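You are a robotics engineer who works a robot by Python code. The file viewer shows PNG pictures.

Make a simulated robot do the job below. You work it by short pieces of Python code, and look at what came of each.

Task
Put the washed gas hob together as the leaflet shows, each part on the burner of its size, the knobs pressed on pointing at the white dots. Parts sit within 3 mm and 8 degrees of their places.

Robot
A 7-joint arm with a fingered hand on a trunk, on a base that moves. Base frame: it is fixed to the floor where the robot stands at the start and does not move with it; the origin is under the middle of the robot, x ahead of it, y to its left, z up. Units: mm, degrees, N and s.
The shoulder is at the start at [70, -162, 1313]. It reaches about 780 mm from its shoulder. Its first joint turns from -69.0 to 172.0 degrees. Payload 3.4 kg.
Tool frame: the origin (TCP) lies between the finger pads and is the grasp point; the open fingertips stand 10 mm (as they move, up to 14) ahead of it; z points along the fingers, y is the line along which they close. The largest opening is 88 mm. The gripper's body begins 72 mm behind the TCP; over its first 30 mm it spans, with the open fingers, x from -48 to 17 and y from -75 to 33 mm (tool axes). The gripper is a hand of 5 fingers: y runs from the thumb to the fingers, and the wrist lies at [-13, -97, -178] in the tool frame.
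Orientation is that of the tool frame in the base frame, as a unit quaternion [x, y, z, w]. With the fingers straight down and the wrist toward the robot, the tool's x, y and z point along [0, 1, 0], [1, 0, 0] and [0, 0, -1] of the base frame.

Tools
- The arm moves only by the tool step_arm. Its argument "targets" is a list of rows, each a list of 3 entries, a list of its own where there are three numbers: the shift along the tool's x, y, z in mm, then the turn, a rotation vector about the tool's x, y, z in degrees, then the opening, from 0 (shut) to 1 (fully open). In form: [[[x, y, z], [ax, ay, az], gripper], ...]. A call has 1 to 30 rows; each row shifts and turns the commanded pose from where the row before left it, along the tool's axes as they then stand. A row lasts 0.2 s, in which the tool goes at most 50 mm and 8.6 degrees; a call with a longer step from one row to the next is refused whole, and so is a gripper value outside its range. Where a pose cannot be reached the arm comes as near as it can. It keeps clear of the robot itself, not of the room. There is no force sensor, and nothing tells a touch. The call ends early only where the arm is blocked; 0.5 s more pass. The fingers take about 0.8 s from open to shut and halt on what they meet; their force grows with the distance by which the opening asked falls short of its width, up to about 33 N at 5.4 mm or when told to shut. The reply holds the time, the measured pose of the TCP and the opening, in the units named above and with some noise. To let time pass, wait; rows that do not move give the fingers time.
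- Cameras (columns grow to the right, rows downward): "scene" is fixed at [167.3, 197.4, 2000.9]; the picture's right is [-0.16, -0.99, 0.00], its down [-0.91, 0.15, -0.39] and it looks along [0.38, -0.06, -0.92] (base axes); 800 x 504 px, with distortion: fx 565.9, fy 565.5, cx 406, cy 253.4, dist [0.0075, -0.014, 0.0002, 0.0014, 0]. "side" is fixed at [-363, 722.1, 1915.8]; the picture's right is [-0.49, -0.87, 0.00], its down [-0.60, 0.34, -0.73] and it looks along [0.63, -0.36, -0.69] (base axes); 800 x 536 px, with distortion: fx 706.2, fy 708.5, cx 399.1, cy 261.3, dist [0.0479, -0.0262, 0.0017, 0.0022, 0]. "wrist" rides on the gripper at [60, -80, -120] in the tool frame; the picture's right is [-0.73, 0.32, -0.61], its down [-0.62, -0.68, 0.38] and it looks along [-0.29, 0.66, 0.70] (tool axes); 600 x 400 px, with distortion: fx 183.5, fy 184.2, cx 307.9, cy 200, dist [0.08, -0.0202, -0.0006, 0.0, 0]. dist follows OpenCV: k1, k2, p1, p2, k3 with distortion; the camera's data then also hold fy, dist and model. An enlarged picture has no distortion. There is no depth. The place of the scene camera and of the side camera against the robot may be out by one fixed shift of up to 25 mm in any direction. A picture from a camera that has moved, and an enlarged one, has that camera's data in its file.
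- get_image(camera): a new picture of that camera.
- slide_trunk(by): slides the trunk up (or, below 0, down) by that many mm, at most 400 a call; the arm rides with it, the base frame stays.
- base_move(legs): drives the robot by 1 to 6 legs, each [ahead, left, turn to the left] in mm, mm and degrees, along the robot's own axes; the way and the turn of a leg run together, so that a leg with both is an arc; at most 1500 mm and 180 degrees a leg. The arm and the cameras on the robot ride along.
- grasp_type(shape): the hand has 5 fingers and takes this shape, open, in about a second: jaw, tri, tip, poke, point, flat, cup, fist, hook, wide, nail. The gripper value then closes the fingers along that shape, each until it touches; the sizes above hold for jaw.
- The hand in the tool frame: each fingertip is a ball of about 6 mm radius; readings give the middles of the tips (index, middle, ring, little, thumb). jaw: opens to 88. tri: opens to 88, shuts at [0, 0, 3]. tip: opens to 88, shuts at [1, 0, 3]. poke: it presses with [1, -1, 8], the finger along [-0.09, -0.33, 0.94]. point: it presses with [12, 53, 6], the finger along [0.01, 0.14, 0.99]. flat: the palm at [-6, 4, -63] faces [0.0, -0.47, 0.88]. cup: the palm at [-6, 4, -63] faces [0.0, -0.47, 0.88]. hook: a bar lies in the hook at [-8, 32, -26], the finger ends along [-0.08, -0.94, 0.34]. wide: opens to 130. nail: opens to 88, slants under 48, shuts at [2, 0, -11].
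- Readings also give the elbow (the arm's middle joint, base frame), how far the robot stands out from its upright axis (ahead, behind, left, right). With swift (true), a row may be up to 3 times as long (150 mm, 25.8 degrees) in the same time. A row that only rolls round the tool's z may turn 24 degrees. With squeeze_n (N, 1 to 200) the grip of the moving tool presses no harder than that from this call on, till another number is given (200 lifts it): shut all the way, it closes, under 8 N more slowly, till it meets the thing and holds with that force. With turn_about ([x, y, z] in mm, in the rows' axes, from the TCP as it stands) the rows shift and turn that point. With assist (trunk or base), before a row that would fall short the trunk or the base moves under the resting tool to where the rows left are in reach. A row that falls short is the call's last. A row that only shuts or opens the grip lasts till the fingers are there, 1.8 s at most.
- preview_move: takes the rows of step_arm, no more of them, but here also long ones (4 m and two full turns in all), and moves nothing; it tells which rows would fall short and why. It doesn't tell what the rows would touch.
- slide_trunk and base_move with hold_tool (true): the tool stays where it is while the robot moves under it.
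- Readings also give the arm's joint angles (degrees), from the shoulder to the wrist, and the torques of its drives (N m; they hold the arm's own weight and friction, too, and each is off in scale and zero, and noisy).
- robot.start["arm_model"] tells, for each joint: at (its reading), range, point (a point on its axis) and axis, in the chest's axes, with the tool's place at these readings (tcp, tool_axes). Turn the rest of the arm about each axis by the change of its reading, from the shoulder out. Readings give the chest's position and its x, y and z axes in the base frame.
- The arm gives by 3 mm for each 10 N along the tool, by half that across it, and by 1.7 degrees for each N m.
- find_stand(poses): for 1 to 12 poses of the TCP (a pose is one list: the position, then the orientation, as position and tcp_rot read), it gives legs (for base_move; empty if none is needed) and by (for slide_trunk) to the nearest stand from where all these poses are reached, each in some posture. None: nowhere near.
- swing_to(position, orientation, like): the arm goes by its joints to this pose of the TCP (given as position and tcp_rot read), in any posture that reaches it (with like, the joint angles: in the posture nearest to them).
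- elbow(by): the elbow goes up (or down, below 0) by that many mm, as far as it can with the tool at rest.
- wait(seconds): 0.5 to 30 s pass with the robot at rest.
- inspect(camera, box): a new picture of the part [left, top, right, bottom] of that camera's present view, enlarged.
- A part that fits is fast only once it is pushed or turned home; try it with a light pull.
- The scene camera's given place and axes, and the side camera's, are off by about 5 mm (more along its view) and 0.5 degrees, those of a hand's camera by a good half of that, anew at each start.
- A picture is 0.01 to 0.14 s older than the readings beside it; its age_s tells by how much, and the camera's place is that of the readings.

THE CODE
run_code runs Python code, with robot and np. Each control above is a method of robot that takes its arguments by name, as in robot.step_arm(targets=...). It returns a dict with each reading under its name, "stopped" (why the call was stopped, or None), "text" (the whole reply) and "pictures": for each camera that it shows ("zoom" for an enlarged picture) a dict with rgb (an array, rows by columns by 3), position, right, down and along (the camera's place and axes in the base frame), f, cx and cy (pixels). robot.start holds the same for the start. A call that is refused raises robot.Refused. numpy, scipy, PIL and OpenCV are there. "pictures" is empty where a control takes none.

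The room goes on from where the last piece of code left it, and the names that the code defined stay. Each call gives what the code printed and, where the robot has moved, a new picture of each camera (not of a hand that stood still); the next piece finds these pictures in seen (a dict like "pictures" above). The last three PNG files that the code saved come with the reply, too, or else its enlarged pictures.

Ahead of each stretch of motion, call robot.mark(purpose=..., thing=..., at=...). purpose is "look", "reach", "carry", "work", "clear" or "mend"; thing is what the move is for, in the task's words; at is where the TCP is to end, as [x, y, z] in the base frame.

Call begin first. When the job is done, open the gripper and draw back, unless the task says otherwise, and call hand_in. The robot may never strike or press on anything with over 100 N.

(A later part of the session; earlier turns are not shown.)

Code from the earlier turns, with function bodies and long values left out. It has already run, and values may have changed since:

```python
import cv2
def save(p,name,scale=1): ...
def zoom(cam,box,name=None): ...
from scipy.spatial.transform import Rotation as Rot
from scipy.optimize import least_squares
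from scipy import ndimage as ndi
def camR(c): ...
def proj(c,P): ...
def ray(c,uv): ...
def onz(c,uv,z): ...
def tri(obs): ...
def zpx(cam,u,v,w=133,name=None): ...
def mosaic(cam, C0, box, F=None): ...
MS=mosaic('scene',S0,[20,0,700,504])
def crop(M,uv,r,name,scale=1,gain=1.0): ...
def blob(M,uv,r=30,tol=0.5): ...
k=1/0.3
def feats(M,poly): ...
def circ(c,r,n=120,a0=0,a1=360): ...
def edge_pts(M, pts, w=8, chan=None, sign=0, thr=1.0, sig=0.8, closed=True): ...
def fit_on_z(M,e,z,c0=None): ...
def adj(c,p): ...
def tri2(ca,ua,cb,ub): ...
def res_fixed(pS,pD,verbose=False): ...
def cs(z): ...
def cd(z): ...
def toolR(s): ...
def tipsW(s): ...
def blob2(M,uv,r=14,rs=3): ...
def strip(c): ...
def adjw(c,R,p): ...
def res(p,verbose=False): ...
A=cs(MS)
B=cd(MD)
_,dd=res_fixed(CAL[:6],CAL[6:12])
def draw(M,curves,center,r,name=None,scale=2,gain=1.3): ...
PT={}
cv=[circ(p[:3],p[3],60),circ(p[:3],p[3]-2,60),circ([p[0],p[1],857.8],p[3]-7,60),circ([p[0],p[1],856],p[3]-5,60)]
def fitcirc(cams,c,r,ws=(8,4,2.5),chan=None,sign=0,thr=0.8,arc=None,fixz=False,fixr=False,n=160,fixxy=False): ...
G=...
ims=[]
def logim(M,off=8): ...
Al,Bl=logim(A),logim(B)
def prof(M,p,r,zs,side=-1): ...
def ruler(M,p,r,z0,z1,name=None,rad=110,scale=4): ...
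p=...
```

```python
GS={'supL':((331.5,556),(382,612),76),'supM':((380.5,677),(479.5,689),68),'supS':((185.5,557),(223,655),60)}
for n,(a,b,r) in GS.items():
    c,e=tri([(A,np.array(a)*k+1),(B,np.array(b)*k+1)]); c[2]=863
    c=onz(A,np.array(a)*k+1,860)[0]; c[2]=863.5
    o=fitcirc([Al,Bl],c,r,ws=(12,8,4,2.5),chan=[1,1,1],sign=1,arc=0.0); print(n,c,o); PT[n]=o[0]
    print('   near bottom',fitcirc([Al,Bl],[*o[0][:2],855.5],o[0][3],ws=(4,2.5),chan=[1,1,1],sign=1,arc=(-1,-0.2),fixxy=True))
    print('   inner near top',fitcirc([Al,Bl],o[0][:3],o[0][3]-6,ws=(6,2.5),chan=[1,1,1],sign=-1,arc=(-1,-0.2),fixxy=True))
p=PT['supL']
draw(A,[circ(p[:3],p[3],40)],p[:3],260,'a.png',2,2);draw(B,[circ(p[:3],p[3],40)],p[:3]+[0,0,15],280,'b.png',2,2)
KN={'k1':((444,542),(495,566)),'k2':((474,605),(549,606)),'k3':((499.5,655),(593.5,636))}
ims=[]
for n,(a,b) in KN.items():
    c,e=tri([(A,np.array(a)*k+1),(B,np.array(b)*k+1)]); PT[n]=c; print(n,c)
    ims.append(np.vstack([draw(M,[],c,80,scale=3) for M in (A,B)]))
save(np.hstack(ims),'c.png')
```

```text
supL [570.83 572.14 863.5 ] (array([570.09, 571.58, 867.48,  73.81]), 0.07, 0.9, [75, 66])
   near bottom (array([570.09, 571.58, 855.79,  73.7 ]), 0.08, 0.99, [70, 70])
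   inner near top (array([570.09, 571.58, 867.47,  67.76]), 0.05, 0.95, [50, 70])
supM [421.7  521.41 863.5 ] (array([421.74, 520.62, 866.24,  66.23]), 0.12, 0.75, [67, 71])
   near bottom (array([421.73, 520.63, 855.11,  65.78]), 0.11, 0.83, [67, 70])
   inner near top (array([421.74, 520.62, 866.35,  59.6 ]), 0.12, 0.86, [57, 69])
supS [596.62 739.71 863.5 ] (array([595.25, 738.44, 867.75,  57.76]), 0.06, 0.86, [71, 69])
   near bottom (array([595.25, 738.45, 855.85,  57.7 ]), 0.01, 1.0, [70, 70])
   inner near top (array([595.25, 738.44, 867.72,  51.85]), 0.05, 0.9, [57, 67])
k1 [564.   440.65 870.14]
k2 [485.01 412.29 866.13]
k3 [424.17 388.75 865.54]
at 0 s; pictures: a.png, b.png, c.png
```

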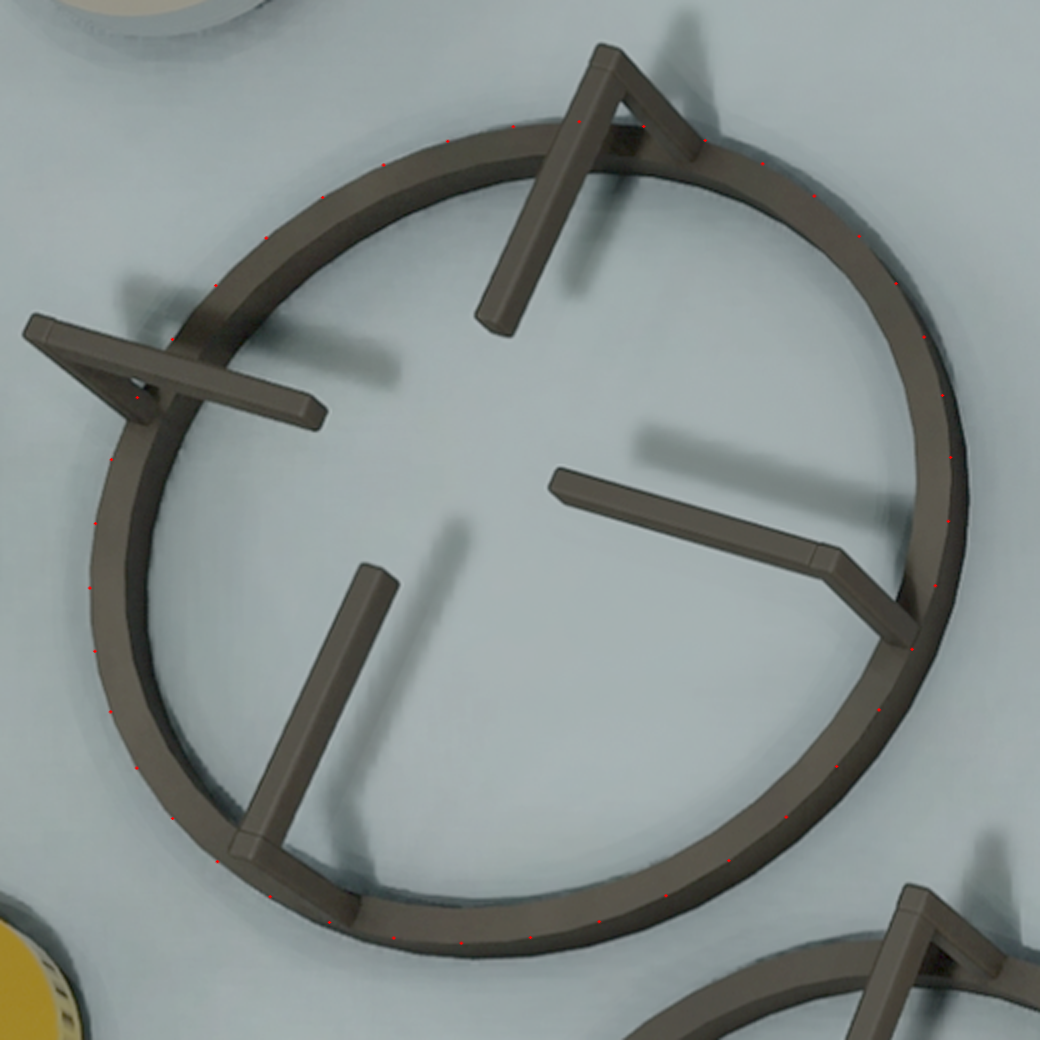

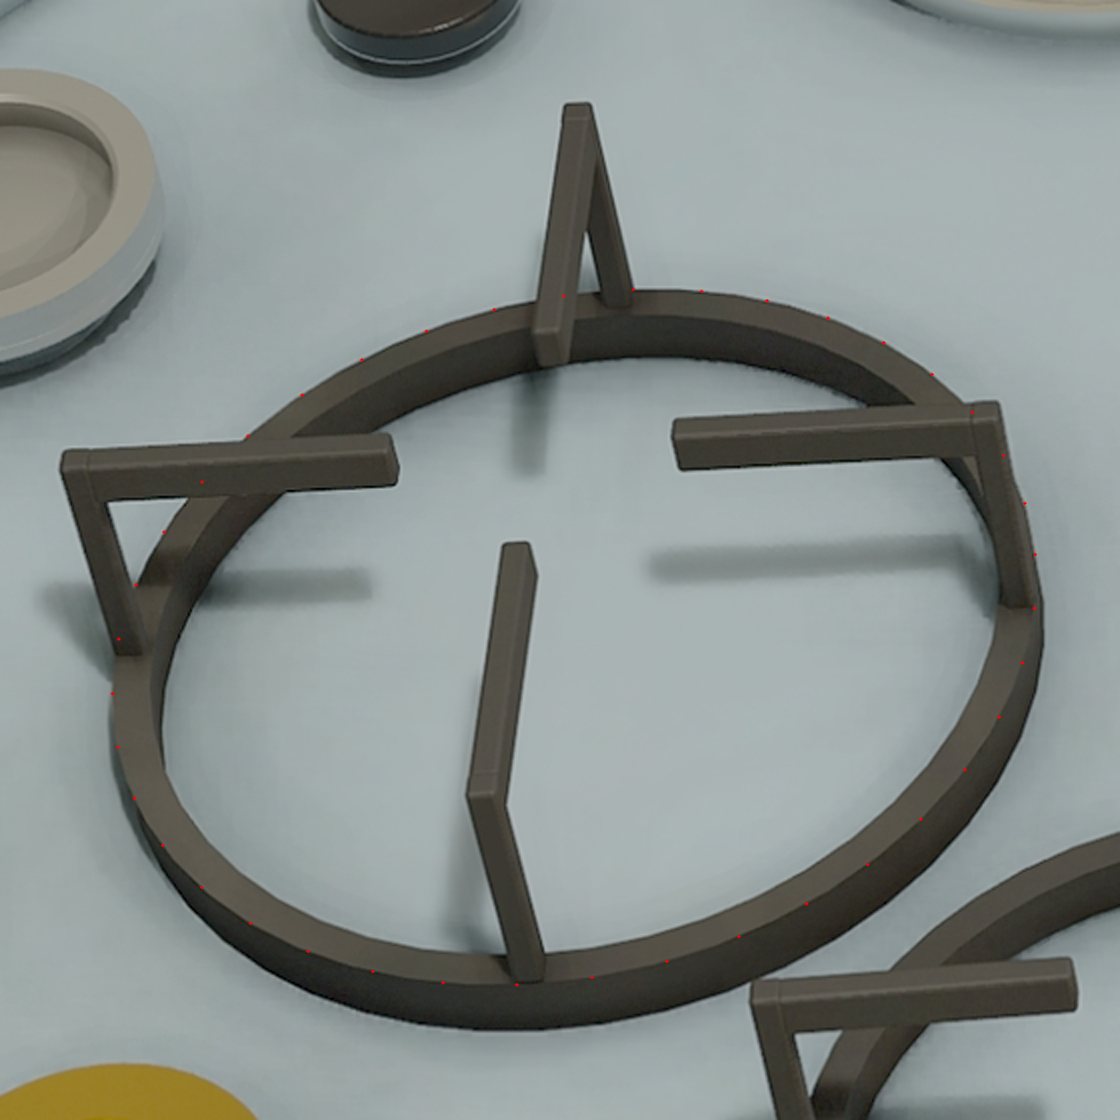

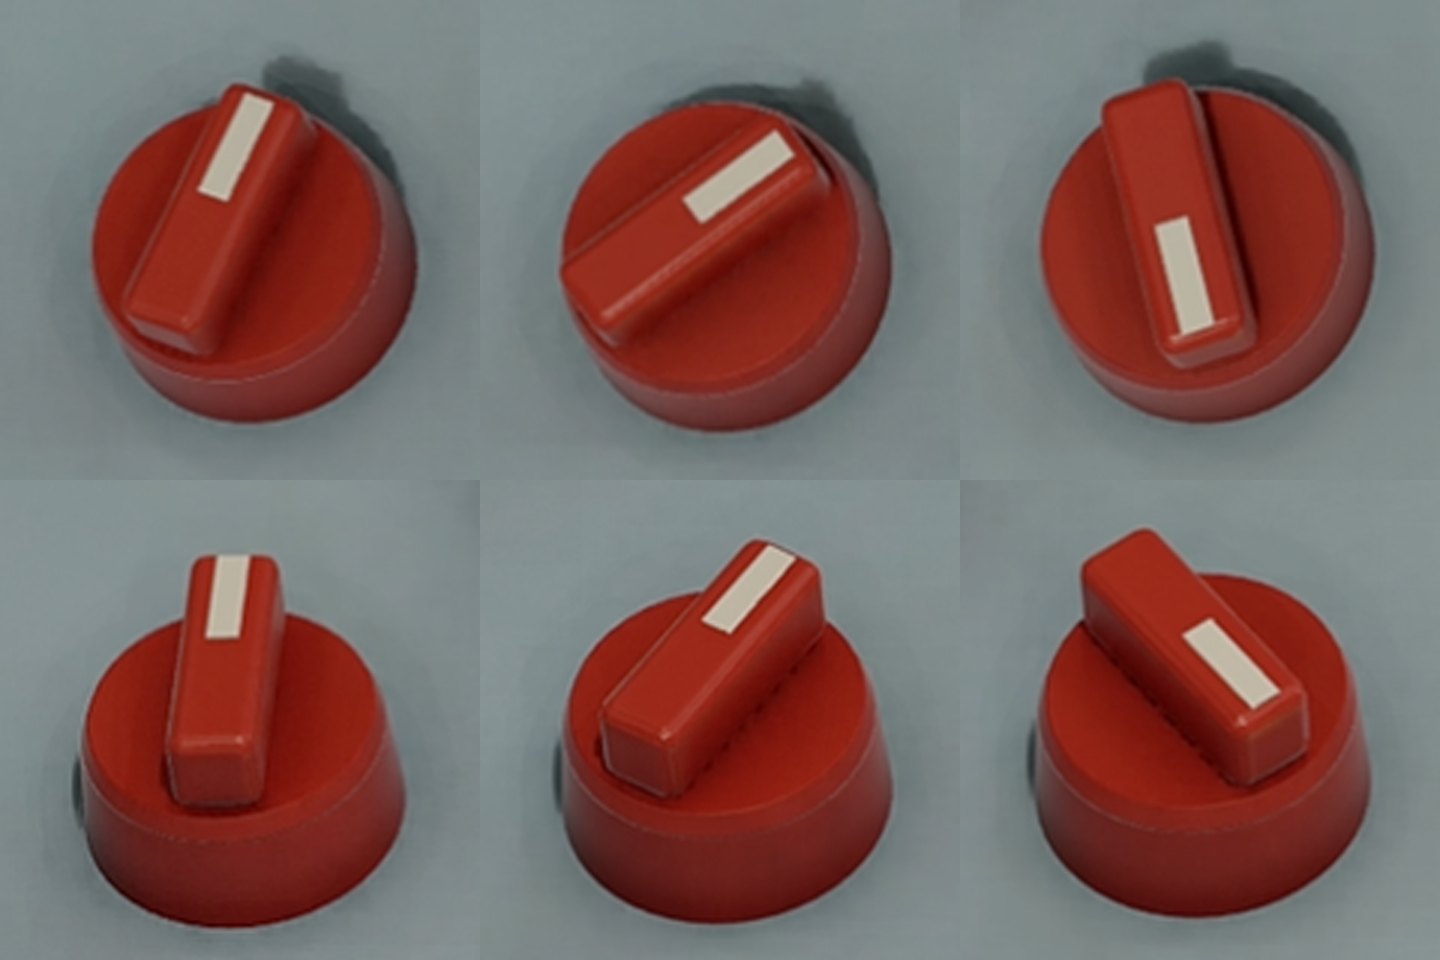

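```python
def unc(M,center,r,scale,uv):
    u,v=proj(M,center)[0].astype(int); return (np.array(uv,float)+0.5)/scale-0.5+[u-r,v-r]
p=PT['supL']
pp={'c1':((607,56),(578,110)),'t1':((492,318),(548,328)),'c2':((38,328),(76,459)),'t2':((305,405),(386,442)),'c3':((247,843),(484,784)),'t3':((371,567),(516,544)),'c4':((825,556),(986,409)),'t4':((555,477),(675,427))}
for n,(a,b) in pp.items():
    P,e=tri([(A,unc(A,p[:3],260,2,a)),(B,unc(B,p[:3]+[0,0,15],280,2,b))]); d=P[:2]-p[:2]; print(n,P,e,np.linalg.norm(d).round(1),np.degrees(np.arctan2(d[1],d[0])).round(1))
def stripe(M,c,rad=70):
    u,v=proj(M,c)[0].astype(int); a=M['rgb'][v-rad:v+rad,u-rad:u+rad].astype(float)
    m=(a[...,0]>130)&(a[...,1]>120)&(a[...,0]>a[...,2]+8); lab,n=ndi.label(m); i=np.argmax(ndi.sum(m,lab,range(1,n+1)))+1
    ys,xs=np.nonzero(lab==i); return np.stack([xs+u-rad,ys+v-rad],1)
KA={}
for n in KN:
    sa,sb=stripe(A,PT[n]),stripe(B,PT[n]); P,e=tri([(A,sa.mean(0)),(B,sb.mean(0))]); an=[]
    for M,s in ((A,sa),(B,sb)):
        Q=onz(M,s,P[2])[:,:2]; w,vv=np.linalg.eigh(np.cov(Q.T)); d=vv[:,1]; an.append(d)
    o=fitcirc([A,B],[*PT[n][:2],855.5],20,ws=(10,5,2.5),chan=[1,-1,0],sign=-1,arc=(-1,-0.1))
    d=P[:2]-o[0][:2]
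    an=[np.degrees(np.arctan2(*(x*np.sign(x@d))[::-1])) for x in an]
    print(n,'stripe',P,e,an,'foot',o,np.linalg.norm(d),np.degrees(np.arctan2(d[1],d[0]))); KA[n]=(o[0],P,np.mean(an))
    print('   top of skirt',fitcirc([A,B],[*o[0][:2],872],18,ws=(6,3,2),chan=[1,-1,0],sign=-1,arc=0.1,fixxy=True))
ims=[]
for n,(a,b) in {'L':((803,489),(817.5,423.5)),'M':((935,416),(899,353)),'R':((1052,352),(968,293))}.items():
    c,e=tri([(A,np.array(a)*k+1),(B,np.array(b)*k+1)]); PT['sp'+n]=c; print(n,c,e)
    ims.append(np.vstack([draw(M,[],c,40,scale=6,gain=1.8) for M in (A,B)]))
save(np.hstack(ims),'a.png')
q=np.float32([(834,177),(920,137),(926,189),(843,224)])*k+1
Hh=cv2.getPerspectiveTransform(q,np.float32([(40,40),(1140,40),(1140,600),(40,600)]))
im=cv2.warpPerspective(MS['rgb'],Hh,(1200,660),flags=cv2.INTER_CUBIC); save((255*(im/255.)**0.6).astype(np.uint8),'b.png')
```

```text
c1 [634.51 540.45 913.25] [0.04 0.04] 71.5 -25.8
t1 [590.52 561.08 912.85] [0.34 0.34] 23.0 -27.2
c2 [600.34 635.91 913.48] [0.07 0.07] 71.1 64.8
t2 [579.74 591.95 913.16] [0.1 0.1] 22.5 64.7
c3 [505.7  601.9  912.81] [0.03 0.03] 71.2 154.8
t3 [549.56 581.32 912.89] [0.08 0.08] 22.7 154.6
c4 [539.26 506.81 913.54] [0.08 0.08] 71.7 -115.4
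t4 [560.48 550.98 912.89] [0.05 0.05] 22.7 -115.0
k1 stripe [570.9  437.89 883.05] [0.04 0.04] [np.float64(-29.548609889103112), np.float64(-29.353259451902375)] foot (array([564.73, 441.45, 855.75,  17.88]), 0.0, 1.0, [75, 75]) 7.11821923077447 -30.0568023602423
   top of skirt (array([564.73, 441.45, 871.31,  16.09]), 0.08, 0.96, [61, 61])
k2 stripe [487.41 406.88 882.51] [0.01 0.01] [np.float64(-60.33357458103988), np.float64(-60.318880377787316)] foot (array([483.74, 413.2 , 855.57,  17.87]), 0.0, 1.0, [75, 75]) 7.303183831905603 -59.90417244088767
   top of skirt (array([483.74, 413.2 , 871.14,  16.14]), 0.08, 0.92, [72, 56])
k3 stripe [416.94 388.08 882.42] [0.01 0.01] [np.float64(-171.1442027993486), np.float64(-171.1048423198192)] foot (array([424.2 , 389.19, 855.41,  17.9 ]), 0.01, 1.0, [75, 75]) 7.346496054152033 -171.26260050399694
   top of skirt (array([424.2 , 389.19, 876.69,  15.58]), 0.26, 0.56, [47, 3])
L [544.32  26.85 918.  ] [0.08 0.08]
M [ 609.77 -142.6   914.94] [0. 0.]
R [ 667.43 -299.52  917.84] [0.51 0.51]
at 0 s; pictures: a.png, b.png
```

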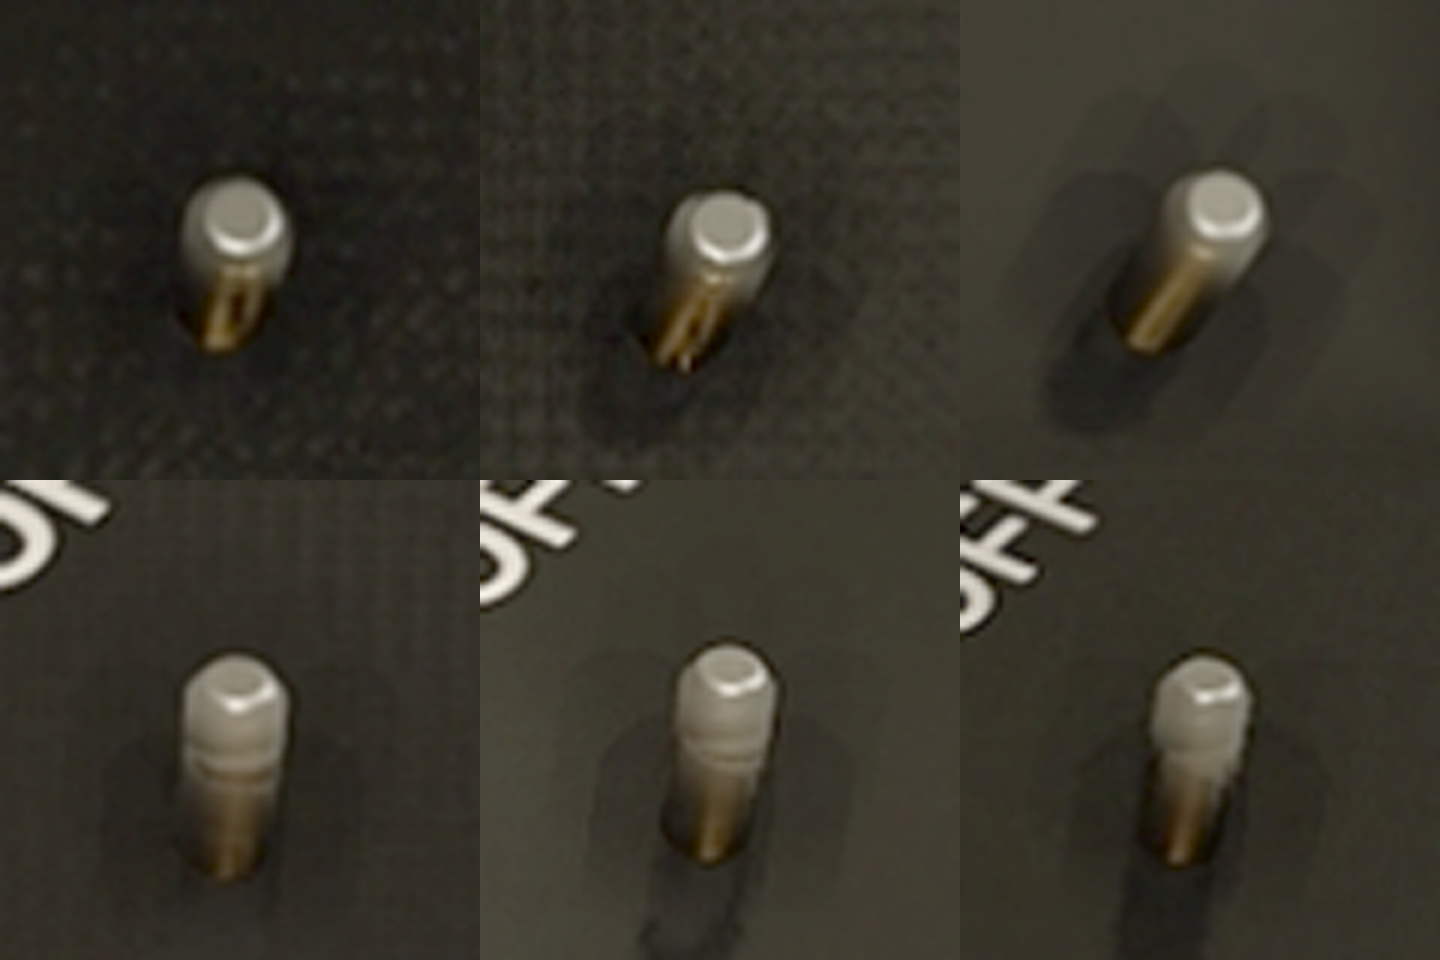

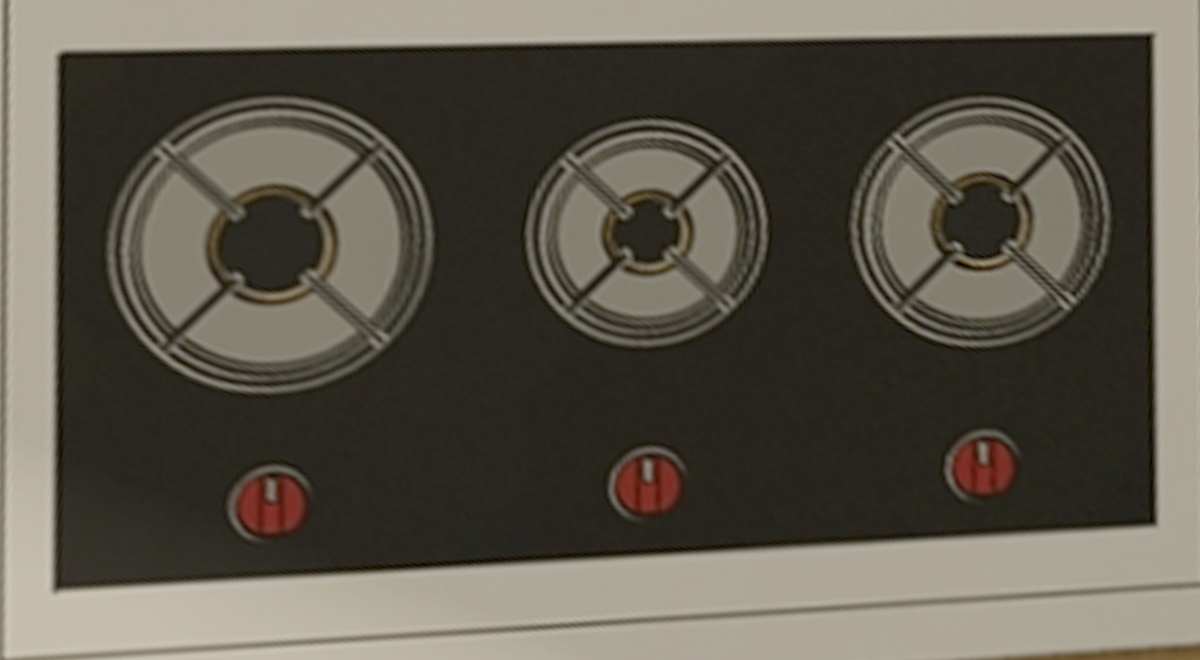

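```python
for n,(a,b) in {'L':((242,215),(238,680-480)),'M':((730-480,222),(732-480,668-480)),'R':((1222-960,203),(1207-960,677-480))}.items():
    P,e=tri([(A,unc(A,PT['sp'+n],40,6,a)),(B,unc(B,PT['sp'+n],40,6,b))]); d=dd['d'+n][:2]-P[:2]; print(n,P,e,np.linalg.norm(d),np.degrees(np.arctan2(d[1],d[0]))); PT['top'+n]=P
v=dd['dL']-dd['dR']; TH=np.degrees(np.arctan2(v[1],v[0]))-90; print('hob angle',TH)
U=np.array([np.cos(np.radians(TH)),np.sin(np.radians(TH)),0]); V=np.array([-U[1],U[0],0]); Z=np.array([0,0,1.])
def uv(P): P=np.asarray(P)[:3]; return np.array([P@U,P@V,P[2]])
def xy(q): return q[0]*U+q[1]*V+q[2]*Z
for n,p in PT.items(): print(n,uv(p),p[3:] )
room={'leafTL':((556,89),(521,123)),'leafBL':((645,333),(622,349)),'leafBR':((938,189),(819,212)),'boxBackL':((566,220),(513,297)),'cntFR':((1196,336),(1067,279)),'cntBL':((20,526),(13,692)),
'trayFar':((549,290),(505,373)),'trayNear':((723,581),(776,528)),'trayL':((96,507),(100,644)),'trayNL':((225,860),(379,897)),'hobFR':((1129,346),(1023,280)),'hobBR':((997,188),(862,213)),'hobBL':((630,373),(621,392)),'hobFL':((745,561),(792,489)),'pic':((213,157),(377,40))}
for n,(a,b) in room.items():
    P,e=tri([(A,np.array(a)*k+1),(B,np.array(b)*k+1)]); print(n,uv(P),e)
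# support arm angles from dark mask on the arm-top plane
for n in ('supL','supM','supS'):
    p=PT[n]; an=np.arange(55,75,0.25); sc=[]
    for a in an:
        s=0
        for M in (A,B):
            P=np.array([[p[0]+r*np.cos(np.radians(a+90*i)),p[1]+r*np.sin(np.radians(a+90*i)),909.5] for i in range(4) for r in np.linspace(p[3]-48,p[3]-4,20)])
            q=proj(M,P); s+=ndi.map_coordinates(M['rgb'][...,1],[q[:,1],q[:,0]],order=1).astype(float).clip(40,255).mean()
        sc.append(s)
    sc=np.array(sc); w=np.clip(np.median(sc[[0,-1]])-sc,0,None); w=np.clip(w-w.max()*0.6,0,None); print(n,(an*w).sum()/w.sum())
```

```text
L [545.04  27.15 921.32] [0.06 0.06] 29.051133544893887 20.86100896797687
M [ 608.73 -141.33  920.85] [0.06 0.06] 28.84863947215738 21.737519295835114
R [ 668.16 -299.51  921.36] [0.07 0.07] 28.96405629073047 20.573307513897497
hob angle 20.63832887208376
bowlL [819.16 134.51 866.38] [66.81]
bowlM [666.61 106.54 866.36] [58.83]
bowlS [588.88 485.85 866.54] [50.85]
colL [ 650.5  -165.83  921.57] [26.86]
colM [ 650.61 -345.16  921.63] [18.9]
colR [ 650.8  -514.78  921.67] [22.85]
baseL [877.2  342.33 879.04] [29.87]
baseM [829.84   9.68 878.42] [25.9]
baseS [645.65   0.56 878.35] [21.95]
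crownL [697.72 461.1  872.14] [28.89]
crownM [530.31 109.17 871.6 ] [24.91]
crownS [897.17  -0.3  872.1 ] [20.87]
capL [523.85   9.44 868.37] [25.81]
capM [745.76  -3.62 868.8 ] [21.81]
capS [872.   253.59 869.09] [17.82]
supL [734.97 333.96 867.48] [73.81]
supM [578.17 338.56 866.24] [66.23]
supS [817.33 481.25 867.75] [57.76]
k1 [683.12 213.58 870.14] []
k2 [599.21 214.88 866.13] []
k3 [533.97 214.3  865.54] []
spL [ 518.86 -166.73  918.  ] []
spM [ 520.37 -348.37  914.94] []
spR [ 519.03 -515.54  917.84] []
topL [ 519.63 -166.7   921.32] []
topM [ 519.84 -346.82  920.85] []
topR [ 519.72 -515.79  921.36] []
leafTL [ 918.11  -99.9  1202.66] [0.86 0.86]
leafBL [ 772.09 -102.59  942.06] [1.51 1.51]
leafBR [ 767.09 -516.81  944.86] [0.29 0.29]
boxBackL [959.97 -95.22 940.39] [0.4 0.4]
cntFR [ 465.8  -727.03  851.71] [0.24 0.24]
cntBL [960.53 644.57 845.71] [1.29 1.29]
trayFar [933.69 -44.8  856.73] [0.46 0.46]
trayNear [485.61 -44.47 857.43] [0.09 0.09]
trayL [931.95 554.46 859.95] [0.56 0.56]
trayNL [484.11 553.97 856.32] [0.61 0.61]
hobFR [ 483.46 -607.84  905.52] [0.05 0.05]
hobBR [ 749.99 -606.98  907.15] [0.19 0.19]
hobBL [749.06 -69.8  906.92] [1. 1.]
hobFL [483.39 -69.69 902.81] [0.91 0.91]
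pic [ 761.03  194.57 1451.08] [0.22 0.22]
supL 64.41162752386798
supM 65.8788455241962
supS 63.2451764955847
at 0 s; pictures: none, as the robot has not moved
```

```python
for n in 'LMR':
    c=PT['col'+n][:3].copy(); c[2]=909; o=[]
    for M in (A,B):
        u_,v_=proj(M,c)[0].astype(int); a=M['rgb'][v_-18:v_+18,u_-18:u_+18].astype(float); m=(a[...,0]-a[...,2]>45)
        if m.sum(): cy,cx=ndi.center_of_mass(m); o.append((M,(u_-18+cx,v_-18+cy)))
    print(n,'jet',[uv(onz(M,q,909)[0]) for M,q in o], uv(tri(o)[0]) if len(o)==2 else '')
    p=PT['col'+n]; o=fitcirc([Al,Bl],[*p[:2],921.3],p[3],ws=(3,2),chan=[1,1,1],sign=-1,arc=-0.1); print('   ',uv(o[0]),o[0][3],o[1:])
AM=robot.start['arm_model']; JP=np.array(AM['point']); JA=np.array(AM['axis']); JA/=np.linalg.norm(JA,axis=1,keepdims=True); Q0=np.array(AM['at']); JR=np.array(AM['range'])
T0=np.array(AM['tcp']); R0=np.array(AM['tool_axes']).T; u_,s_,vt=np.linalg.svd(R0); R0=u_@vt
def rod(a,t):
    K=np.array([[0,-a[2],a[1]],[a[2],0,-a[0]],[-a[1],a[0],0]]); return np.eye(3)+np.sin(t)*K+(1-np.cos(t))*K@K
def fk(q,full=False):
    R=np.eye(3);t=np.zeros(3); ps=[];ax=[]
    for i in range(7):
        ps.append(R@JP[i]+t); ax.append(R@JA[i])
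        Ri=rod(JA[i],np.radians(q[i]-Q0[i])); t=t+R@(JP[i]-Ri@JP[i]); R=R@Ri
    if full: return R@T0+t,R@R0,np.array(ps),np.array(ax)
    return R@T0+t,R@R0
def Rdown(yaw,pitch=0,roll=0):
    # yaw: world heading of tool y; pitch about tool x; roll about tool y
    a=np.radians(yaw); y=np.array([np.cos(a),np.sin(a),0]); z=np.array([0,0,-1.]); x=np.cross(y,z)
    return np.stack([x,y,z],1)@rod([1,0,0],np.radians(pitch))@rod([0,1,0],np.radians(roll))
def ik(p,R,q,it=60,elz=None):
    q=np.array(q,float); mid=JR.mean(1); half=(JR[:,1]-JR[:,0])/2
    for i in range(it):
        P,Rc,ps,ax=fk(q,True); e=np.r_[p-P,200*Rot.from_matrix(R@Rc.T).as_rotvec()]
        J=np.vstack([np.cross(ax,P-ps).T,200*ax.T]); Ji=J.T@np.linalg.inv(J@J.T+100*np.eye(6))
        g=-((q-mid)/half)**7*0.15 if i<it-10 else np.zeros(7)
        dq=Ji@e+(np.eye(7)-Ji@J)@g; dq*=min(1,0.3/np.abs(dq).max()) if np.abs(dq).max()>0 else 1
        q=np.clip(q+np.degrees(dq),JR[:,0]+2,JR[:,1]-2)
    P,Rc,ps,ax=fk(q,True); return q,np.linalg.norm(np.r_[p-P,200*Rot.from_matrix(R@Rc.T).as_rotvec()]),ps[3]
def to_chest(stand,p,R):
    u0,v0,h,zc=stand; Rc=rod([0,0,1],np.radians(TH+h)); return Rc.T@(np.asarray(p)-xy([u0,v0,zc])),Rc.T@R
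def yawrange(stand,q3,yaws=np.arange(-90,151,15)):
    p=xy(q3); out=''
    for y in yaws:
        pc,Rc=to_chest(stand,p,Rdown(TH+y)); q,e,el=ik(pc,Rc,Q0,40); out+='#' if e<1 else '.'
    return out
pts={'burnL':(650,-166,930),'burnM':(650,-346,930),'burnR':(650,-516,930),'spL':(520,-166,930),'spR':(520,-516,930),'bowlL':(819,134,870),'bowlS':(589,486,870),'baseL':(877,342,880),'crownS':(897,0,875),'crownL':(698,461,875),'capL':(524,9,870),'supS':(790,455,915),'k3':(534,214,880)}
for stand in [(185,130,0,1200),(185,60,30,1200),(185,0,50,1200)]:
    print(stand,'yaw -90..150 step 15')
    for n,q3 in pts.items(): print('  %7s'%n,yawrange(stand,q3))
```

```text
L jet [array([ 651.1 , -166.36,  909.  ]), array([ 650.97, -166.45,  909.  ])] [ 651.   -166.37  909.07]
    [ 651.02 -166.29  921.13] 26.9722984114347 (0.09, 0.85, [85, 84])
M jet [array([ 651.26, -345.99,  909.  ])] 
    [ 650.8  -345.43  921.55] 18.98508695061181 (0.11, 0.94, [85, 85])
R jet [array([ 651.3 , -515.54,  909.  ]), array([ 652.12, -517.32,  909.  ])] [ 650.32 -514.07  911.46]
    [ 650.89 -514.88  921.68] 22.9447556535642 (0.12, 0.91, [85, 85])
(185, 130, 0, 1200) yaw -90..150 step 15
    burnL .#.#####.........
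    burnM .#####...........
    burnR ####.............
      spL ......##.........
      spR ####.............
    bowlL ...######........
    bowlS .................
    baseL .................
   crownS .....##..........
   crownL .................
     capL ##......###......
     supS .................
       k3 ....#########....
(185, 60, 30, 1200) yaw -90..150 step 15
    burnL ....#####........
    burnM #######..........
    burnR #####............
      spL .........#......#
      spR ####.............
    bowlL ..########.......
    bowlS .......#####.....
    baseL .................
   crownS ..######.........
   crownL .......####......
     capL #..........#.....
     supS .................
       k3 ##############...
(185, 0, 50, 1200) yaw -90..150 step 15
    burnL ####.####.......#
    burnM #####.#..........
    burnR #####............
      spL .................
      spR #...#............
    bowlL ...#######.......
    bowlS ......######.....
    baseL .................
   crownS ..#######........
   crownL .......####......
     capL ............##...
     supS .................
       k3 #######...####...
at 0 s; pictures: none, as the robot has not moved
```

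```python
SH=np.array([69.8,-158.5,0.4]); WR=JP[5].copy(); WT=R0.T@(WR-T0); print(WT)
def rodv(a,t):
    K=np.array([[0,-a[2],a[1]],[a[2],0,-a[0]],[-a[1],a[0],0]]); t=np.asarray(t)[...,None,None]; return np.eye(3)+np.sin(t)*K+(1-np.cos(t))*(K@K)
q4s=np.linspace(2,144,300); W4=JP[3]+rodv(JA[3],np.radians(q4s-Q0[3]))@(WR-JP[3])-SH; D4=np.linalg.norm(W4,axis=1); i4=D4.argmax(); print(D4.max(),q4s[i4],D4.min())
def ang(a,u,v):
    up=u-np.outer(u@a,a) if u.ndim>1 else u-(u@a)*a; vp=v-np.outer(v@a,a) if v.ndim>1 else v-(v@a)*a
    return np.arctan2(np.cross(up,vp)@a,np.sum(up*vp,-1))
def decomp(R,a,b,c,qb0):
    # R = Ra(t1) Rb(t2) Rc(t3); branch with absolute middle angle >0
    v=R@c; A_=(a@b)*(b@c); Bc=a@c-A_; Cs=a@np.cross(b,c); ph=np.arctan2(Cs,Bc); m=np.hypot(Bc,Cs)
    d=np.arccos(np.clip((v@a-A_)/m,-1,1)); t2a=ph+d; t2b=ph-d
    wrap=lambda x:(x+np.pi)%(2*np.pi)-np.pi
    t2=np.where(wrap(t2a+np.radians(qb0))>wrap(t2b+np.radians(qb0)),t2a,t2b)
    t1=ang(a,rodv(b,t2)@c,v); Rr=np.swapaxes(rodv(a,t1)@rodv(b,t2),-1,-2)@R; t3=ang(c,np.broadcast_to(b,v.shape),Rr@b)
    return np.stack([t1,t2,t3],-1)
SW=np.radians(np.arange(-30,121,5.))
def ikall(p,R):
    w=p+R@WT-SH; d=np.linalg.norm(w)
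    if d>D4.max()-0.5 or d<D4[-1]: return None
    q4=np.interp(d,D4[i4:][::-1],q4s[i4:][::-1]); w0=JP[3]+rod(JA[3],np.radians(q4-Q0[3]))@(WR-JP[3])-SH
    e0=JP[3]-SH; x0=w0/np.linalg.norm(w0); y0=e0-(e0@x0)*x0; y0/=np.linalg.norm(y0); F0=np.stack([x0,y0,np.cross(x0,y0)],1)
    x=w/d; dn=-Z+x[2]*x; dn/=np.linalg.norm(dn); rt=np.cross(dn,x)
    y=np.cos(SW)[:,None]*dn+np.sin(SW)[:,None]*rt; F=np.stack([np.broadcast_to(x,y.shape),y,np.cross(x,y)],2); R3=F@F0.T
    t=decomp(R3,JA[0],JA[1],JA[2],Q0[1]); R4=R3@rod(JA[3],np.radians(q4-Q0[3])); Rw=np.swapaxes(R4,1,2)@(R@R0.T)
    s=decomp(Rw,JA[4],JA[5],JA[6],Q0[5])
    q=np.c_[np.degrees(t)+Q0[:3],np.full(len(SW),q4),np.degrees(s)+Q0[4:]]; q=(q+180)%360-180
    return q,SH+R3@e0,SH+w
q,el,w=ikall(T0,R0); print(np.c_[np.degrees(SW),q,el][::3])
def margin(stand,P,R,ret=False):
    pc,Rc=to_chest(stand,P,R); o=ikall(pc,Rc)
    if o is None: return -99
    q,el,w=o; m=np.minimum(q-JR[:,0],JR[:,1]-q); m[:,3]=np.minimum((q[:,3]-20),m[:,3]); m=m.min(1)
    m=np.minimum(m,(el[:,2]+stand[3]-980)/3)
    # keep elbow off the chest
    m=np.minimum(m,(np.maximum(el[:,0]-200,-el[:,1]-210))/3+5)
    m=np.minimum(m,(np.maximum(w[0]-230,-w[1]-240))/3+5)
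    i=m.argmax()
    return (m[i],q[i],np.degrees(SW[i])) if ret else m[i]
def yawrange(stand,q3,yaws=np.arange(-90,181,10)):
    ms=[margin(stand,xy(q3),Rdown(TH+y)) for y in yaws]
    return ''.join('#' if m>12 else '+' if m>3 else '.' for m in ms)
pts={'burnL':(650,-166,930),'burnM':(650,-346,930),'burnR':(650,-516,930),'spL':(520,-166,930),'spM':(520,-346,930),'spR':(520,-516,930),'bowlL':(819,134,870),'bowlM':(666,106,870),'bowlS':(589,486,870),'baseL':(877,342,880),'crownS':(897,0,875),'crownL':(698,461,875),'capL':(524,9,870),'capS':(872,253,870),'supS':(790,455,915),'supM':(578,338,915),'k1':(683,214,880),'k3':(534,214,880)}
for stand in [(185,130,0,1150),(185,60,30,1150),(185,30,50,1150),(185,60,50,1200)]:
    print(stand,'yaw -90..180 step 10'); print(' '*10+'-90      0        90       180')
    for n,q3 in pts.items(): print('  %7s'%n,yawrange(stand,q3))
```

```text
[ -12.59  -96.88 -177.87]
572.737467591986 11.498327759197325 234.8331444729506
[[ -30.   -133.35  173.5  -130.64  111.91  176.23  123.01  128.29  303.96 -215.47 -194.92]
 [ -15.   -141.61  165.44 -138.85  111.91 -168.24  122.08  143.99  269.39 -254.89 -216.62]
 [   0.   -148.98  156.35 -146.14  111.91 -153.95  117.76  158.46  232.67 -297.53 -224.03]
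 [  15.   -155.6   146.49 -152.68  111.91 -141.83  110.68  170.76  196.33 -340.48 -216.62]
 [  30.   -161.64  136.06 -158.6   111.91 -131.97  101.6  -179.18  162.82 -380.82 -194.92]
 [  45.   -167.27  125.21 -164.03  111.91 -124.02   91.14 -170.98  134.43 -415.79 -160.39]
 [  60.   -172.65  114.08 -169.04  111.91 -117.52   79.74 -164.2   113.11 -443.01 -115.39]
 [  75.   -178.14  102.76 -173.53  111.91 -112.1    67.7  -158.42  100.3  -460.62  -62.98]
 [  90.    168.2    91.36 -169.63  111.91 -107.51   55.22 -153.31   96.87 -467.44   -6.75]
 [ 105.     -5.51  100.08   -5.65  111.91 -103.59   42.44 -148.61  103.06 -462.98   49.49]
 [ 120.    -11.18  111.43   -9.88  111.91 -100.35   29.47 -143.94  118.45 -447.56  101.89]]
(185, 130, 0, 1150) yaw -90..180 step 10
          -90      0        90       180
    burnL ....+#######.###++..........
    burnM .+#######.###+..............
    burnR ............................
      spL ...........+.########++.....
      spM .+#######.######+...........
      spR ######.####+................
    bowlL ....++........+.............
    bowlM ............................
    bowlS ............................
    baseL ............................
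   crownS ......+#....................
   crownL ............................
     capL ............................
     capS ............................
     supS ............................
     supM ..........++######.#####+...
       k1 .......+....................
       k3 ...........................+
(185, 60, 30, 1150) yaw -90..180 step 10
          -90      0        90       180
    burnL .....++++++#++#######+......
    burnM .++######.######+...........
    burnR ######.+###.................
      spL ..............+++#####+++...
      spM .+++.........+++#+..........
      spR #+++++.+++##+...............
    bowlL ............................
    bowlM ............................
    bowlS ..........++######+##+......
    baseL ............................
   crownS ............................
   crownL ..........+#####+#+.........
     capL ...................+++###++.
     capS .......++++.+...............
     supS ............................
     supM ............................
       k1 ............................
       k3 ............................
(185, 30, 50, 1150) yaw -90..180 step 10
          -90      0        90       180
    burnL ........++...++++###++......
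    burnM .++...........+++...........
    burnR #+++++.++++.................
      spL ......................++....
      spM ............................
      spR ............................
    bowlL ...........++++.............
    bowlM ..........+++++##.######+...
    bowlS ............................
    baseL ............................
   crownS .......+####++#.............
   crownL ..........+.................
     capL .....................+++++##
     capS .......+....................
     supS ..........+#+.+.............
     supM ............................
       k1 .............+++++++........
       k3 ..................++++......
(185, 60, 50, 1200) yaw -90..180 step 10
          -90      0        90       180
    burnL ....++++++++.++++###++......
    burnM ++++........++++............
    burnR ###++++#+...................
      spL .....................+++....
      spM ............................
      spR ..........+.................
    bowlL ............................
    bowlM .............++##+####......
    bowlS ............................
    baseL ............................
   crownS ............................
   crownL .........++++...............
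     capL .................++++#######
     capS ............................
     supS .........###................
     supM ............................
       k1 ............................
       k3 ............................
at 0 s; pictures: none, as the robot has not moved
```

```python
def decomp(R,a,b,c,sgn):
    v=R@c; A_=(a@b)*(b@c); Bc=a@c-A_; Cs=a@np.cross(b,c); ph=np.arctan2(Cs,Bc); m=np.hypot(Bc,Cs)
    t2=ph+sgn*np.arccos(np.clip((v@a-A_)/m,-1,1))
    t1=ang(a,rodv(b,t2)@c,v); Rr=np.swapaxes(rodv(a,t1)@rodv(b,t2),-1,-2)@R; t3=ang(c,np.broadcast_to(b,v.shape),Rr@b)
    return np.stack([t1,t2,t3],-1)
SW=np.radians(np.arange(-10,126,5.))
def ikall(p,R,SW=SW):
    w=p+R@WT-SH; d=np.linalg.norm(w)
    if d>D4.max()-0.5 or d<D4[-1]: return None
    q4=np.interp(d,D4[i4:][::-1],q4s[i4:][::-1]); w0=JP[3]+rod(JA[3],np.radians(q4-Q0[3]))@(WR-JP[3])-SH
    e0=JP[3]-SH; x0=w0/np.linalg.norm(w0); y0=e0-(e0@x0)*x0; y0/=np.linalg.norm(y0); F0=np.stack([x0,y0,np.cross(x0,y0)],1)
    x=w/d; dn=-Z+x[2]*x; dn/=np.linalg.norm(dn); rt=np.cross(dn,x)
    if rt[1]*x[0]-rt[0]*x[1]>0: rt=-rt
    y=np.cos(SW)[:,None]*dn+np.sin(SW)[:,None]*rt; F=np.stack([np.broadcast_to(x,y.shape),y,np.cross(x,y)],2); R3=F@F0.T
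    R4=R3@rod(JA[3],np.radians(q4-Q0[3])); Rw=np.swapaxes(R4,1,2)@(R@R0.T); s=decomp(Rw,JA[4],JA[5],JA[6],1)
    Q=[]
    for sg in (-1,1):
        t=decomp(R3,JA[0],JA[1],JA[2],sg)
        q=np.c_[np.degrees(t)+Q0[:3],np.full(len(SW),q4),np.degrees(s)+Q0[4:]]; Q.append((q+180)%360-180)
    el=SH+R3@e0
    return np.vstack(Q),np.vstack([el,el]),SH+w
q,el,w=ikall(T0,R0); print(np.c_[np.degrees(np.r_[SW,SW]),q,el][:len(SW):3])
def margin(stand,P,R,ret=False):
    pc,Rc=to_chest(stand,P,R); o=ikall(pc,Rc)
    if o is None: return (-99,None,None) if ret else -99
    q,el,w=o; m=np.minimum(q-JR[:,0],JR[:,1]-q); m[:,3]=np.minimum((q[:,3]-20),m[:,3]); m=m.min(1)
    m=np.minimum(m,(el[:,2]+stand[3]-980)/3)
    m=np.minimum(m,(np.maximum(el[:,0]-200,-el[:,1]-210))/3+5)
    m=np.minimum(m,(np.maximum(w[0]-230,-w[1]-240))/3+5)
    i=m.argmax()
    return (m[i],q[i],np.degrees(SW[i%len(SW)])) if ret else m[i]
for stand in [(185,130,0,1150),(185,60,30,1150),(185,30,50,1150),(185,60,50,1200)]:
    print(stand,'yaw -90..180 step 10'); print(' '*10+'-90      0        90       180')
    for n,q3 in pts.items(): print('  %7s'%n,yawrange(stand,q3))
```

```text
[[ -10.     35.84   17.48   38.63  111.91 -163.27  120.99  149.01  257.26 -268.89 -220.73]
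 [   5.     28.74   26.85   31.6   111.91 -149.65  115.67  162.82  220.39 -311.96 -223.2 ]
 [  20.     22.32   36.92   25.29  111.91 -138.31  107.84  174.35  184.72 -354.36 -210.92]
 [  35.     16.44   47.5    19.55  111.91 -129.13   98.24 -176.26  152.68 -393.2  -184.73]
 [  50.     10.91   58.46   14.26  111.91 -121.71   87.43 -168.59  126.46 -425.82 -146.41]
 [  65.      5.55   69.67    9.39  111.91 -115.61   75.78 -162.17  107.84 -450.02  -98.57]
 [  80.     -0.24   81.03    5.3   111.91 -110.49   63.58 -156.65   98.09 -464.13  -44.48]
 [  95.   -178.2    87.52  173.54  111.91 -106.13   50.99 -151.72   97.87 -467.21   12.19]
 [ 110.    172.47   76.12  173.1   111.91 -102.42   38.14 -147.07  107.21 -459.03   67.57]
 [ 125.    167.03   64.81  168.54  111.91  -99.48   25.12 -142.28  125.46 -440.15  117.88]]
(185, 130, 0, 1150) yaw -90..180 step 10
          -90      0        90       180
    burnL ...++#######.######++.......
    burnM ++#######.#####+............
    burnR #####++#+...................
      spL ...........+.#########++....
      spM ++#######.######++..........
      spR ######.####+................
    bowlL ....++#######+###...........
    bowlM ......++########+######+....
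    bowlS ............................
    baseL ............................
   crownS ......+###++................
   crownL ............................
     capL ...............++##########+
     capS ............................
     supS ............................
     supM ..........++######.#####+...
       k1 ......++########.######.....
       k3 ..........++#######+#######+
(185, 60, 30, 1150) yaw -90..180 step 10
          -90      0        90       180
    burnL ....+++++++#+########++.....
    burnM ++#######.######+...........
    burnR ######.####.................
      spL ..............+++######+++..
      spM ++++...+.....+++#++.........
      spR #+++++.+++##+...............
    bowlL .....++#######++#####.......
    bowlM ........+++######+########+.
    bowlS ..........++######+##+......
    baseL ............................
   crownS ...++#######.####...........
   crownL ..........+#####+#+.........
     capL ...................+++#####+
     capS .......######+##............
     supS ............................
     supM ..........++#######.######+.
       k1 ........++#######.#######+..
       k3 ............++++++##+#######
(185, 30, 50, 1150) yaw -90..180 step 10
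          -90      0        90       180
    burnL ........+++..++++####++.....
    burnM ++++...+..+..++++...........
    burnR #+++++.++++.................
      spL ......................++++..
      spM ............................
      spR ....+.+.....................
    bowlL .....+++#######+#####+......
    bowlM .........++++++##+#######+++
    bowlS .........++#######++####....
    baseL .........#####++............
   crownS ...+++######++####..........
   crownL ........+########+###.......
     capL .....................+++++##
     capS .....++#######+###..........
     supS ..........+####++...........
     supM ...........+#######++######+
       k1 ........+++#######+######++.
       k3 ..................+++#######
(185, 60, 50, 1200) yaw -90..180 step 10
          -90      0        90       180
    burnL ....++++++++++++#####++.....
    burnM +#++++++.+++++++............
    burnR ###+++##+...................
      spL .....................+++++..
      spM ..........+.................
      spR .+++.++++.+.................
    bowlL ....+++##############+......
    bowlM ..........+++#############++
    bowlS ........++#########+####+...
    baseL ........######+#............
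   crownS ..++########+####...........
   crownL .......++########+###.......
     capL .................++++#######
     capS ....++########+###..........
     supS .........######+#+..........
     supM ...........++#######+#######
       k1 ........+++######+########++
       k3 .................+++########
at 0 s; pictures: none, as the robot has not moved
```

```python
def flipq(q):
    q=np.array(q,float); q[...,4]+=180; q[...,6]+=180; q[...,5]*=-1; return (q+180)%360-180
print(fk(flipq(Q0))[0]-T0)
def margin(stand,P,R,ret=False,br=0):
    pc,Rc=to_chest(stand,P,R); o=ikall(pc,Rc)
    if o is None: return (-99,None,None) if ret else -99
    q,el,w=o
    if br: q=flipq(q)
    m=np.minimum(q-JR[:,0],JR[:,1]-q); m[:,3]=np.minimum((q[:,3]-20),m[:,3])
    if not br: m[:,6]=np.where(q[:,6]>60,-50,m[:,6])
    m=m.min(1)
    m=np.minimum(m,(el[:,2]+stand[3]-980)/3)
    m=np.minimum(m,(np.maximum(el[:,0]-200,-el[:,1]-210))/3+5)
    m=np.minimum(m,(np.maximum(w[0]-230,-w[1]-240))/3+5)
    m=np.where(np.r_[SW,SW]>np.radians(92),-9,m)
    i=m.argmax()
    return (m[i],q[i],np.degrees(SW[i%len(SW)])) if ret else m[i]
def yawrange(stand,q3,br,yaws=np.arange(-90,181,10)):
    ms=[margin(stand,xy(q3),Rdown(TH+y),br=br) for y in yaws]
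    return ''.join('#' if m>12 else '+' if m>3 else '.' for m in ms)
for stand in [(175,100,10,1200),(175,100,25,1200),(175,300,0,1200),(100,-60,0,1200),(175,60,40,1200)]:
    print(stand,'yaw -90..180 step 10'); print(' '*10+'-90      0        90       180'+' -90      0        90       180')
    for n,q3 in pts.items(): print('  %7s'%n,yawrange(stand,q3,0),'|',yawrange(stand,q3,1))
```

```text
[-0.02 -0.05 -0.23]
(175, 100, 10, 1200) yaw -90..180 step 10
          -90      0        90       180 -90      0        90       180
    burnL .......+####................ | .......+##########+.........
    burnM ....+####................... | ....+##########+............
    burnR +#####...................... | +########+..................
      spL ...........+................ | ...........+++####++........
      spM ....+###+................... | ....+##########+............
      spR .+####...................... | .+#########+................
    bowlL ......++#####+.............. | ......++#########...........
    bowlM ..........+####+............ | ..........+###########+.....
    bowlS ............................ | ............................
    baseL ............................ | ............................
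   crownS ......#####................. | ......######+...............
   crownL ............................ | ............................
     capL ..............++............ | ..............+++######++...
     capS ............................ | ............................
     supS ............................ | ............................
     supM ............++####.......... | ............++##########+...
       k1 ..........+#####............ | ..........+###########+.....
       k3 .............+####.......... | .............+###########+..
(175, 100, 25, 1200) yaw -90..180 step 10
          -90      0        90       180 -90      0        90       180
    burnL .......+###+................ | .......+##########+.........
    burnM ...++###+................... | ...++#########+.............
    burnR +####+...................... | +########...................
      spL ............................ | ...........+++++##+.........
      spM ...+++++.................... | ...++++++++++++.............
      spR +###++...................... | +##########.................
    bowlL .......++#####.............. | .......++##########+........
    bowlM ..........++###+............ | ..........+###########++....
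    bowlS ...........+#####+.......... | ...........+#########+......
    baseL ............................ | ............................
   crownS ....++#####+................ | ....++#########.............
   crownL .........++#####............ | .........++#######..........
     capL ............................ | ................+++####+....
     capS ........#####............... | ........######+.............
     supS ............................ | ............................
     supM .............+####+......... | .............+##########++..
       k1 ...........+####+........... | ...........+###########+....
       k3 ..............+++#+......... | ..............+++########++.
(175, 300, 0, 1200) yaw -90..180 step 10
          -90      0        90       180 -90      0        90       180
    burnL ...++####................... | ...++#########+.............
    burnM #####+...................... | #######+....................
    burnR ............................ | ............................
      spL ....+###+................... | ....+##########+............
      spM ++####...................... | ++#########.................
      spR ............................ | ............................
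    bowlL ....++#####+................ | ....++#########+............
    bowlM .......++####............... | .......++##########++.......
    bowlS ...........++####........... | ...........++##########+....
    baseL ............................ | ............................
   crownS ............................ | ............................
   crownL .........+#####+............ | .........+##########+.......
     capL .......+++#+................ | .......+++#########+........
     capS .......+###................. | .......+###+................
     supS ........++###+.............. | ........++#####+............
     supM ............+####........... | ............+##########+....
       k1 .........+####.............. | .........+##########++......
       k3 ...........+++++............ | ...........++++########+....
(100, -60, 0, 1200) yaw -90..180 step 10
          -90      0        90       180 -90      0        90       180
    burnL ........+####+.............. | ........+##########+........
    burnM ......+####................. | ......+##########+..........
    burnR ...+####+................... | ...+##########..............
      spL ..........++###............. | ..........++#########++.....
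      spM .......+####................ | .......+##########+.........
      spR ....+####................... | ....+##########+............
    bowlL ............................ | ............................
    bowlM .......++#####+............. | .......++#########..........
    bowlS ............................ | ............................
    baseL ............................ | ............................
   crownS ............................ | ............................
   crownL ............................ | ............................
     capL ...........+####+........... | ...........+###########+....
     capS ............................ | ............................
     supS ............................ | ............................
     supM ............................ | ............................
       k1 ............................ | ............................
       k3 ...........++++#+........... | ...........++++##++++.......
(175, 60, 40, 1200) yaw -90..180 step 10
          -90      0        90       180 -90      0        90       180
    burnL .......+++++................ | .......++++++#####+.........
    burnM ...++++++................... | ...++++++#+++#++............
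    burnR +####+...................... | +########+..................
      spL ............................ | ............+++.............
      spM .....++..................... | .....+++++++................
      spR ..+++....................... | ..++++++++++................
    bowlL ........+#####.............. | ........+###########+.......
    bowlM ...........++###............ | ...........+###########+....
    bowlS ...........++#####.......... | ...........++#########+.....
    baseL ............................ | ............................
   crownS .....++#####................ | .....++#########............
   crownL .........++#####+........... | .........++########.........
     capL ............................ | .................+++###++...
     capS ......++#####+.............. | ......++########+...........
     supS ............................ | ............................
     supM ..............+####......... | ..............+##########+..
       k1 ...........+####+........... | ...........+###########+....
       k3 ..............++++#......... | ..............++++########++
at 0 s; pictures: none, as the robot has not moved
```

```python
for n,(a,b) in {'foot':((1007,538),(963,647)),'shelf2':((1096,421),(1016,425))}.items():
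    P,e=tri([(A,np.array(a)*k+1),(B,np.array(b)*k+1)]); print(n,uv(P),e)
zoom('side',[600,100,800,400],'a.png')
pts={'burnL':(651,-166,930),'burnM':(651,-346,930),'burnR':(651,-516,925),'burnRh':(651,-516,990),'spL':(520,-166,935),'spM':(520,-346,935),'spR':(520,-516,935),'bowlL':(819,134,865),'bowlM':(666,106,865),'bowlS':(589,486,865),'baseL':(877,342,878),'baseS':(646,0,878),'crownS':(897,0,872),'crownM':(530,109,872),'crownL':(698,461,872),'capL':(524,9,870),'capS':(872,253,870),'supS':(795,459,915),'supM':(578,338,915),'k1':(683,214,880),'k3':(534,214,880)}
for stand in [(185,130,30,1130),(185,130,30,1220),(185,130,30,1310),(185,180,15,1150),(185,180,15,1260)]:
    print(stand,'yaw -90..180 step 10'); print(' '*10+'-90      0        90       180')
    for n,q3 in pts.items(): print('  %7s'%n,yawrange(stand,q3,1))
```

```text
foot [ 484.47 -731.93  -16.26] [7.21 7.21]
shelf2 [ 486.53 -713.48  566.84] [1.55 1.55]
(185, 130, 30, 1130) yaw -90..180 step 10
          -90      0        90       180
    burnL .......+########++..........
    burnM ...++########+..............
    burnR +######.....................
   burnRh ++#####.....................
      spL ................+...........
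      spM .......++....+..............
      spR +++++++##+..................
    bowlL .........+#########+........
    bowlM ...........++#########+.....
    bowlS .............+##########+...
    baseL ........+######+............
    baseS ...........+++######+.......
   crownS ......+#########............
   crownM ...................+++#++...
   crownL ...........+#########+......
     capL ..................+++++.....
     capS ........+########+..........
     supS .........++######...........
     supM ..............+#########++..
       k1 ............+#########++....
       k3 ..................+++####++.
(185, 130, 30, 1220) yaw -90..180 step 10
          -90      0        90       180
    burnL ......+##########+..........
    burnM ..++##########+.............
    burnR ######......................
   burnRh #######.....................
      spL .........++++++.++..........
      spM ....+++++++++++.............
      spR #########...................
    bowlL .......++###########+.......
    bowlM ..........+###########++....
    bowlS ...........++###########....
    baseL ..........+##+..............
    baseS .........++##########+......
   crownS ....++#########.............
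   crownM ................+++#####++..
   crownL .........++#########+.......
     capL ...............+++####++....
     capS .....++#########+...........
     supS ..........+####+............
     supM ..............+##########+..
       k1 ...........+###########+....
       k3 ..............++++########+.
(185, 130, 30, 1310) yaw -90..180 step 10
          -90      0        90       180
    burnL .....+############+.........
    burnM .+############+.............
    burnR ............................
   burnRh +####+......................
      spL .....+++######+++++.........
      spM .++#########+++.............
      spR #######+....................
    bowlL ....++############..........
    bowlM ........++#############+....
    bowlS ........+++##########+......
    baseL ............................
    baseS .......++############++.....
   crownS ....+#######+...............
   crownM ..............++#########++.
   crownL .........+########..........
     capL .........++############++...
     capS ........+####+..............
     supS ............................
     supM ............++############+.
       k1 .........++############++...
       k3 ...........+++#############+
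(185, 180, 15, 1150) yaw -90..180 step 10
          -90      0        90       180
    burnL ......+#########+...........
    burnM ...+#########+..............
    burnR ............................
   burnRh ..++........................
      spL .........++#####+...........
      spM ...+#########+..............
      spR +#######....................
    bowlL ........+##########+........
    bowlM ..........+##########+......
    bowlS ............++#########+....
    baseL ..........+++...............
    baseS .........++########++.......
   crownS ....++########..............
   crownM .................+++###++...
   crownL ..........++########+.......
     capL ...............+++###+......
     capS .....+++########............
     supS ..........+####+............
     supM ..............+#########+...
       k1 ...........+##########+.....
       k3 ................+++#####++..
(185, 180, 15, 1260) yaw -90..180 step 10
          -90      0        90       180
    burnL .....+###########+..........
    burnM .++##########+..............
    burnR ............................
   burnRh ............................
      spL .....++++########+..........
      spM .++##########++.............
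      spR #######.....................
    bowlL .....++##########+..........
    bowlM .........+############+.....
    bowlS ..........++##########+.....
    baseL ............................
    baseS .......++###########++......
   crownS .....######+................
   crownM ............+++#########++..
   crownL ........++########+.........
     capL .........++++########++.....
     capS ........+###+...............
     supS ............................
     supM ............++###########+..
       k1 ..........+###########++....
       k3 .............+###########++.
at 0 s; pictures: a.png
```

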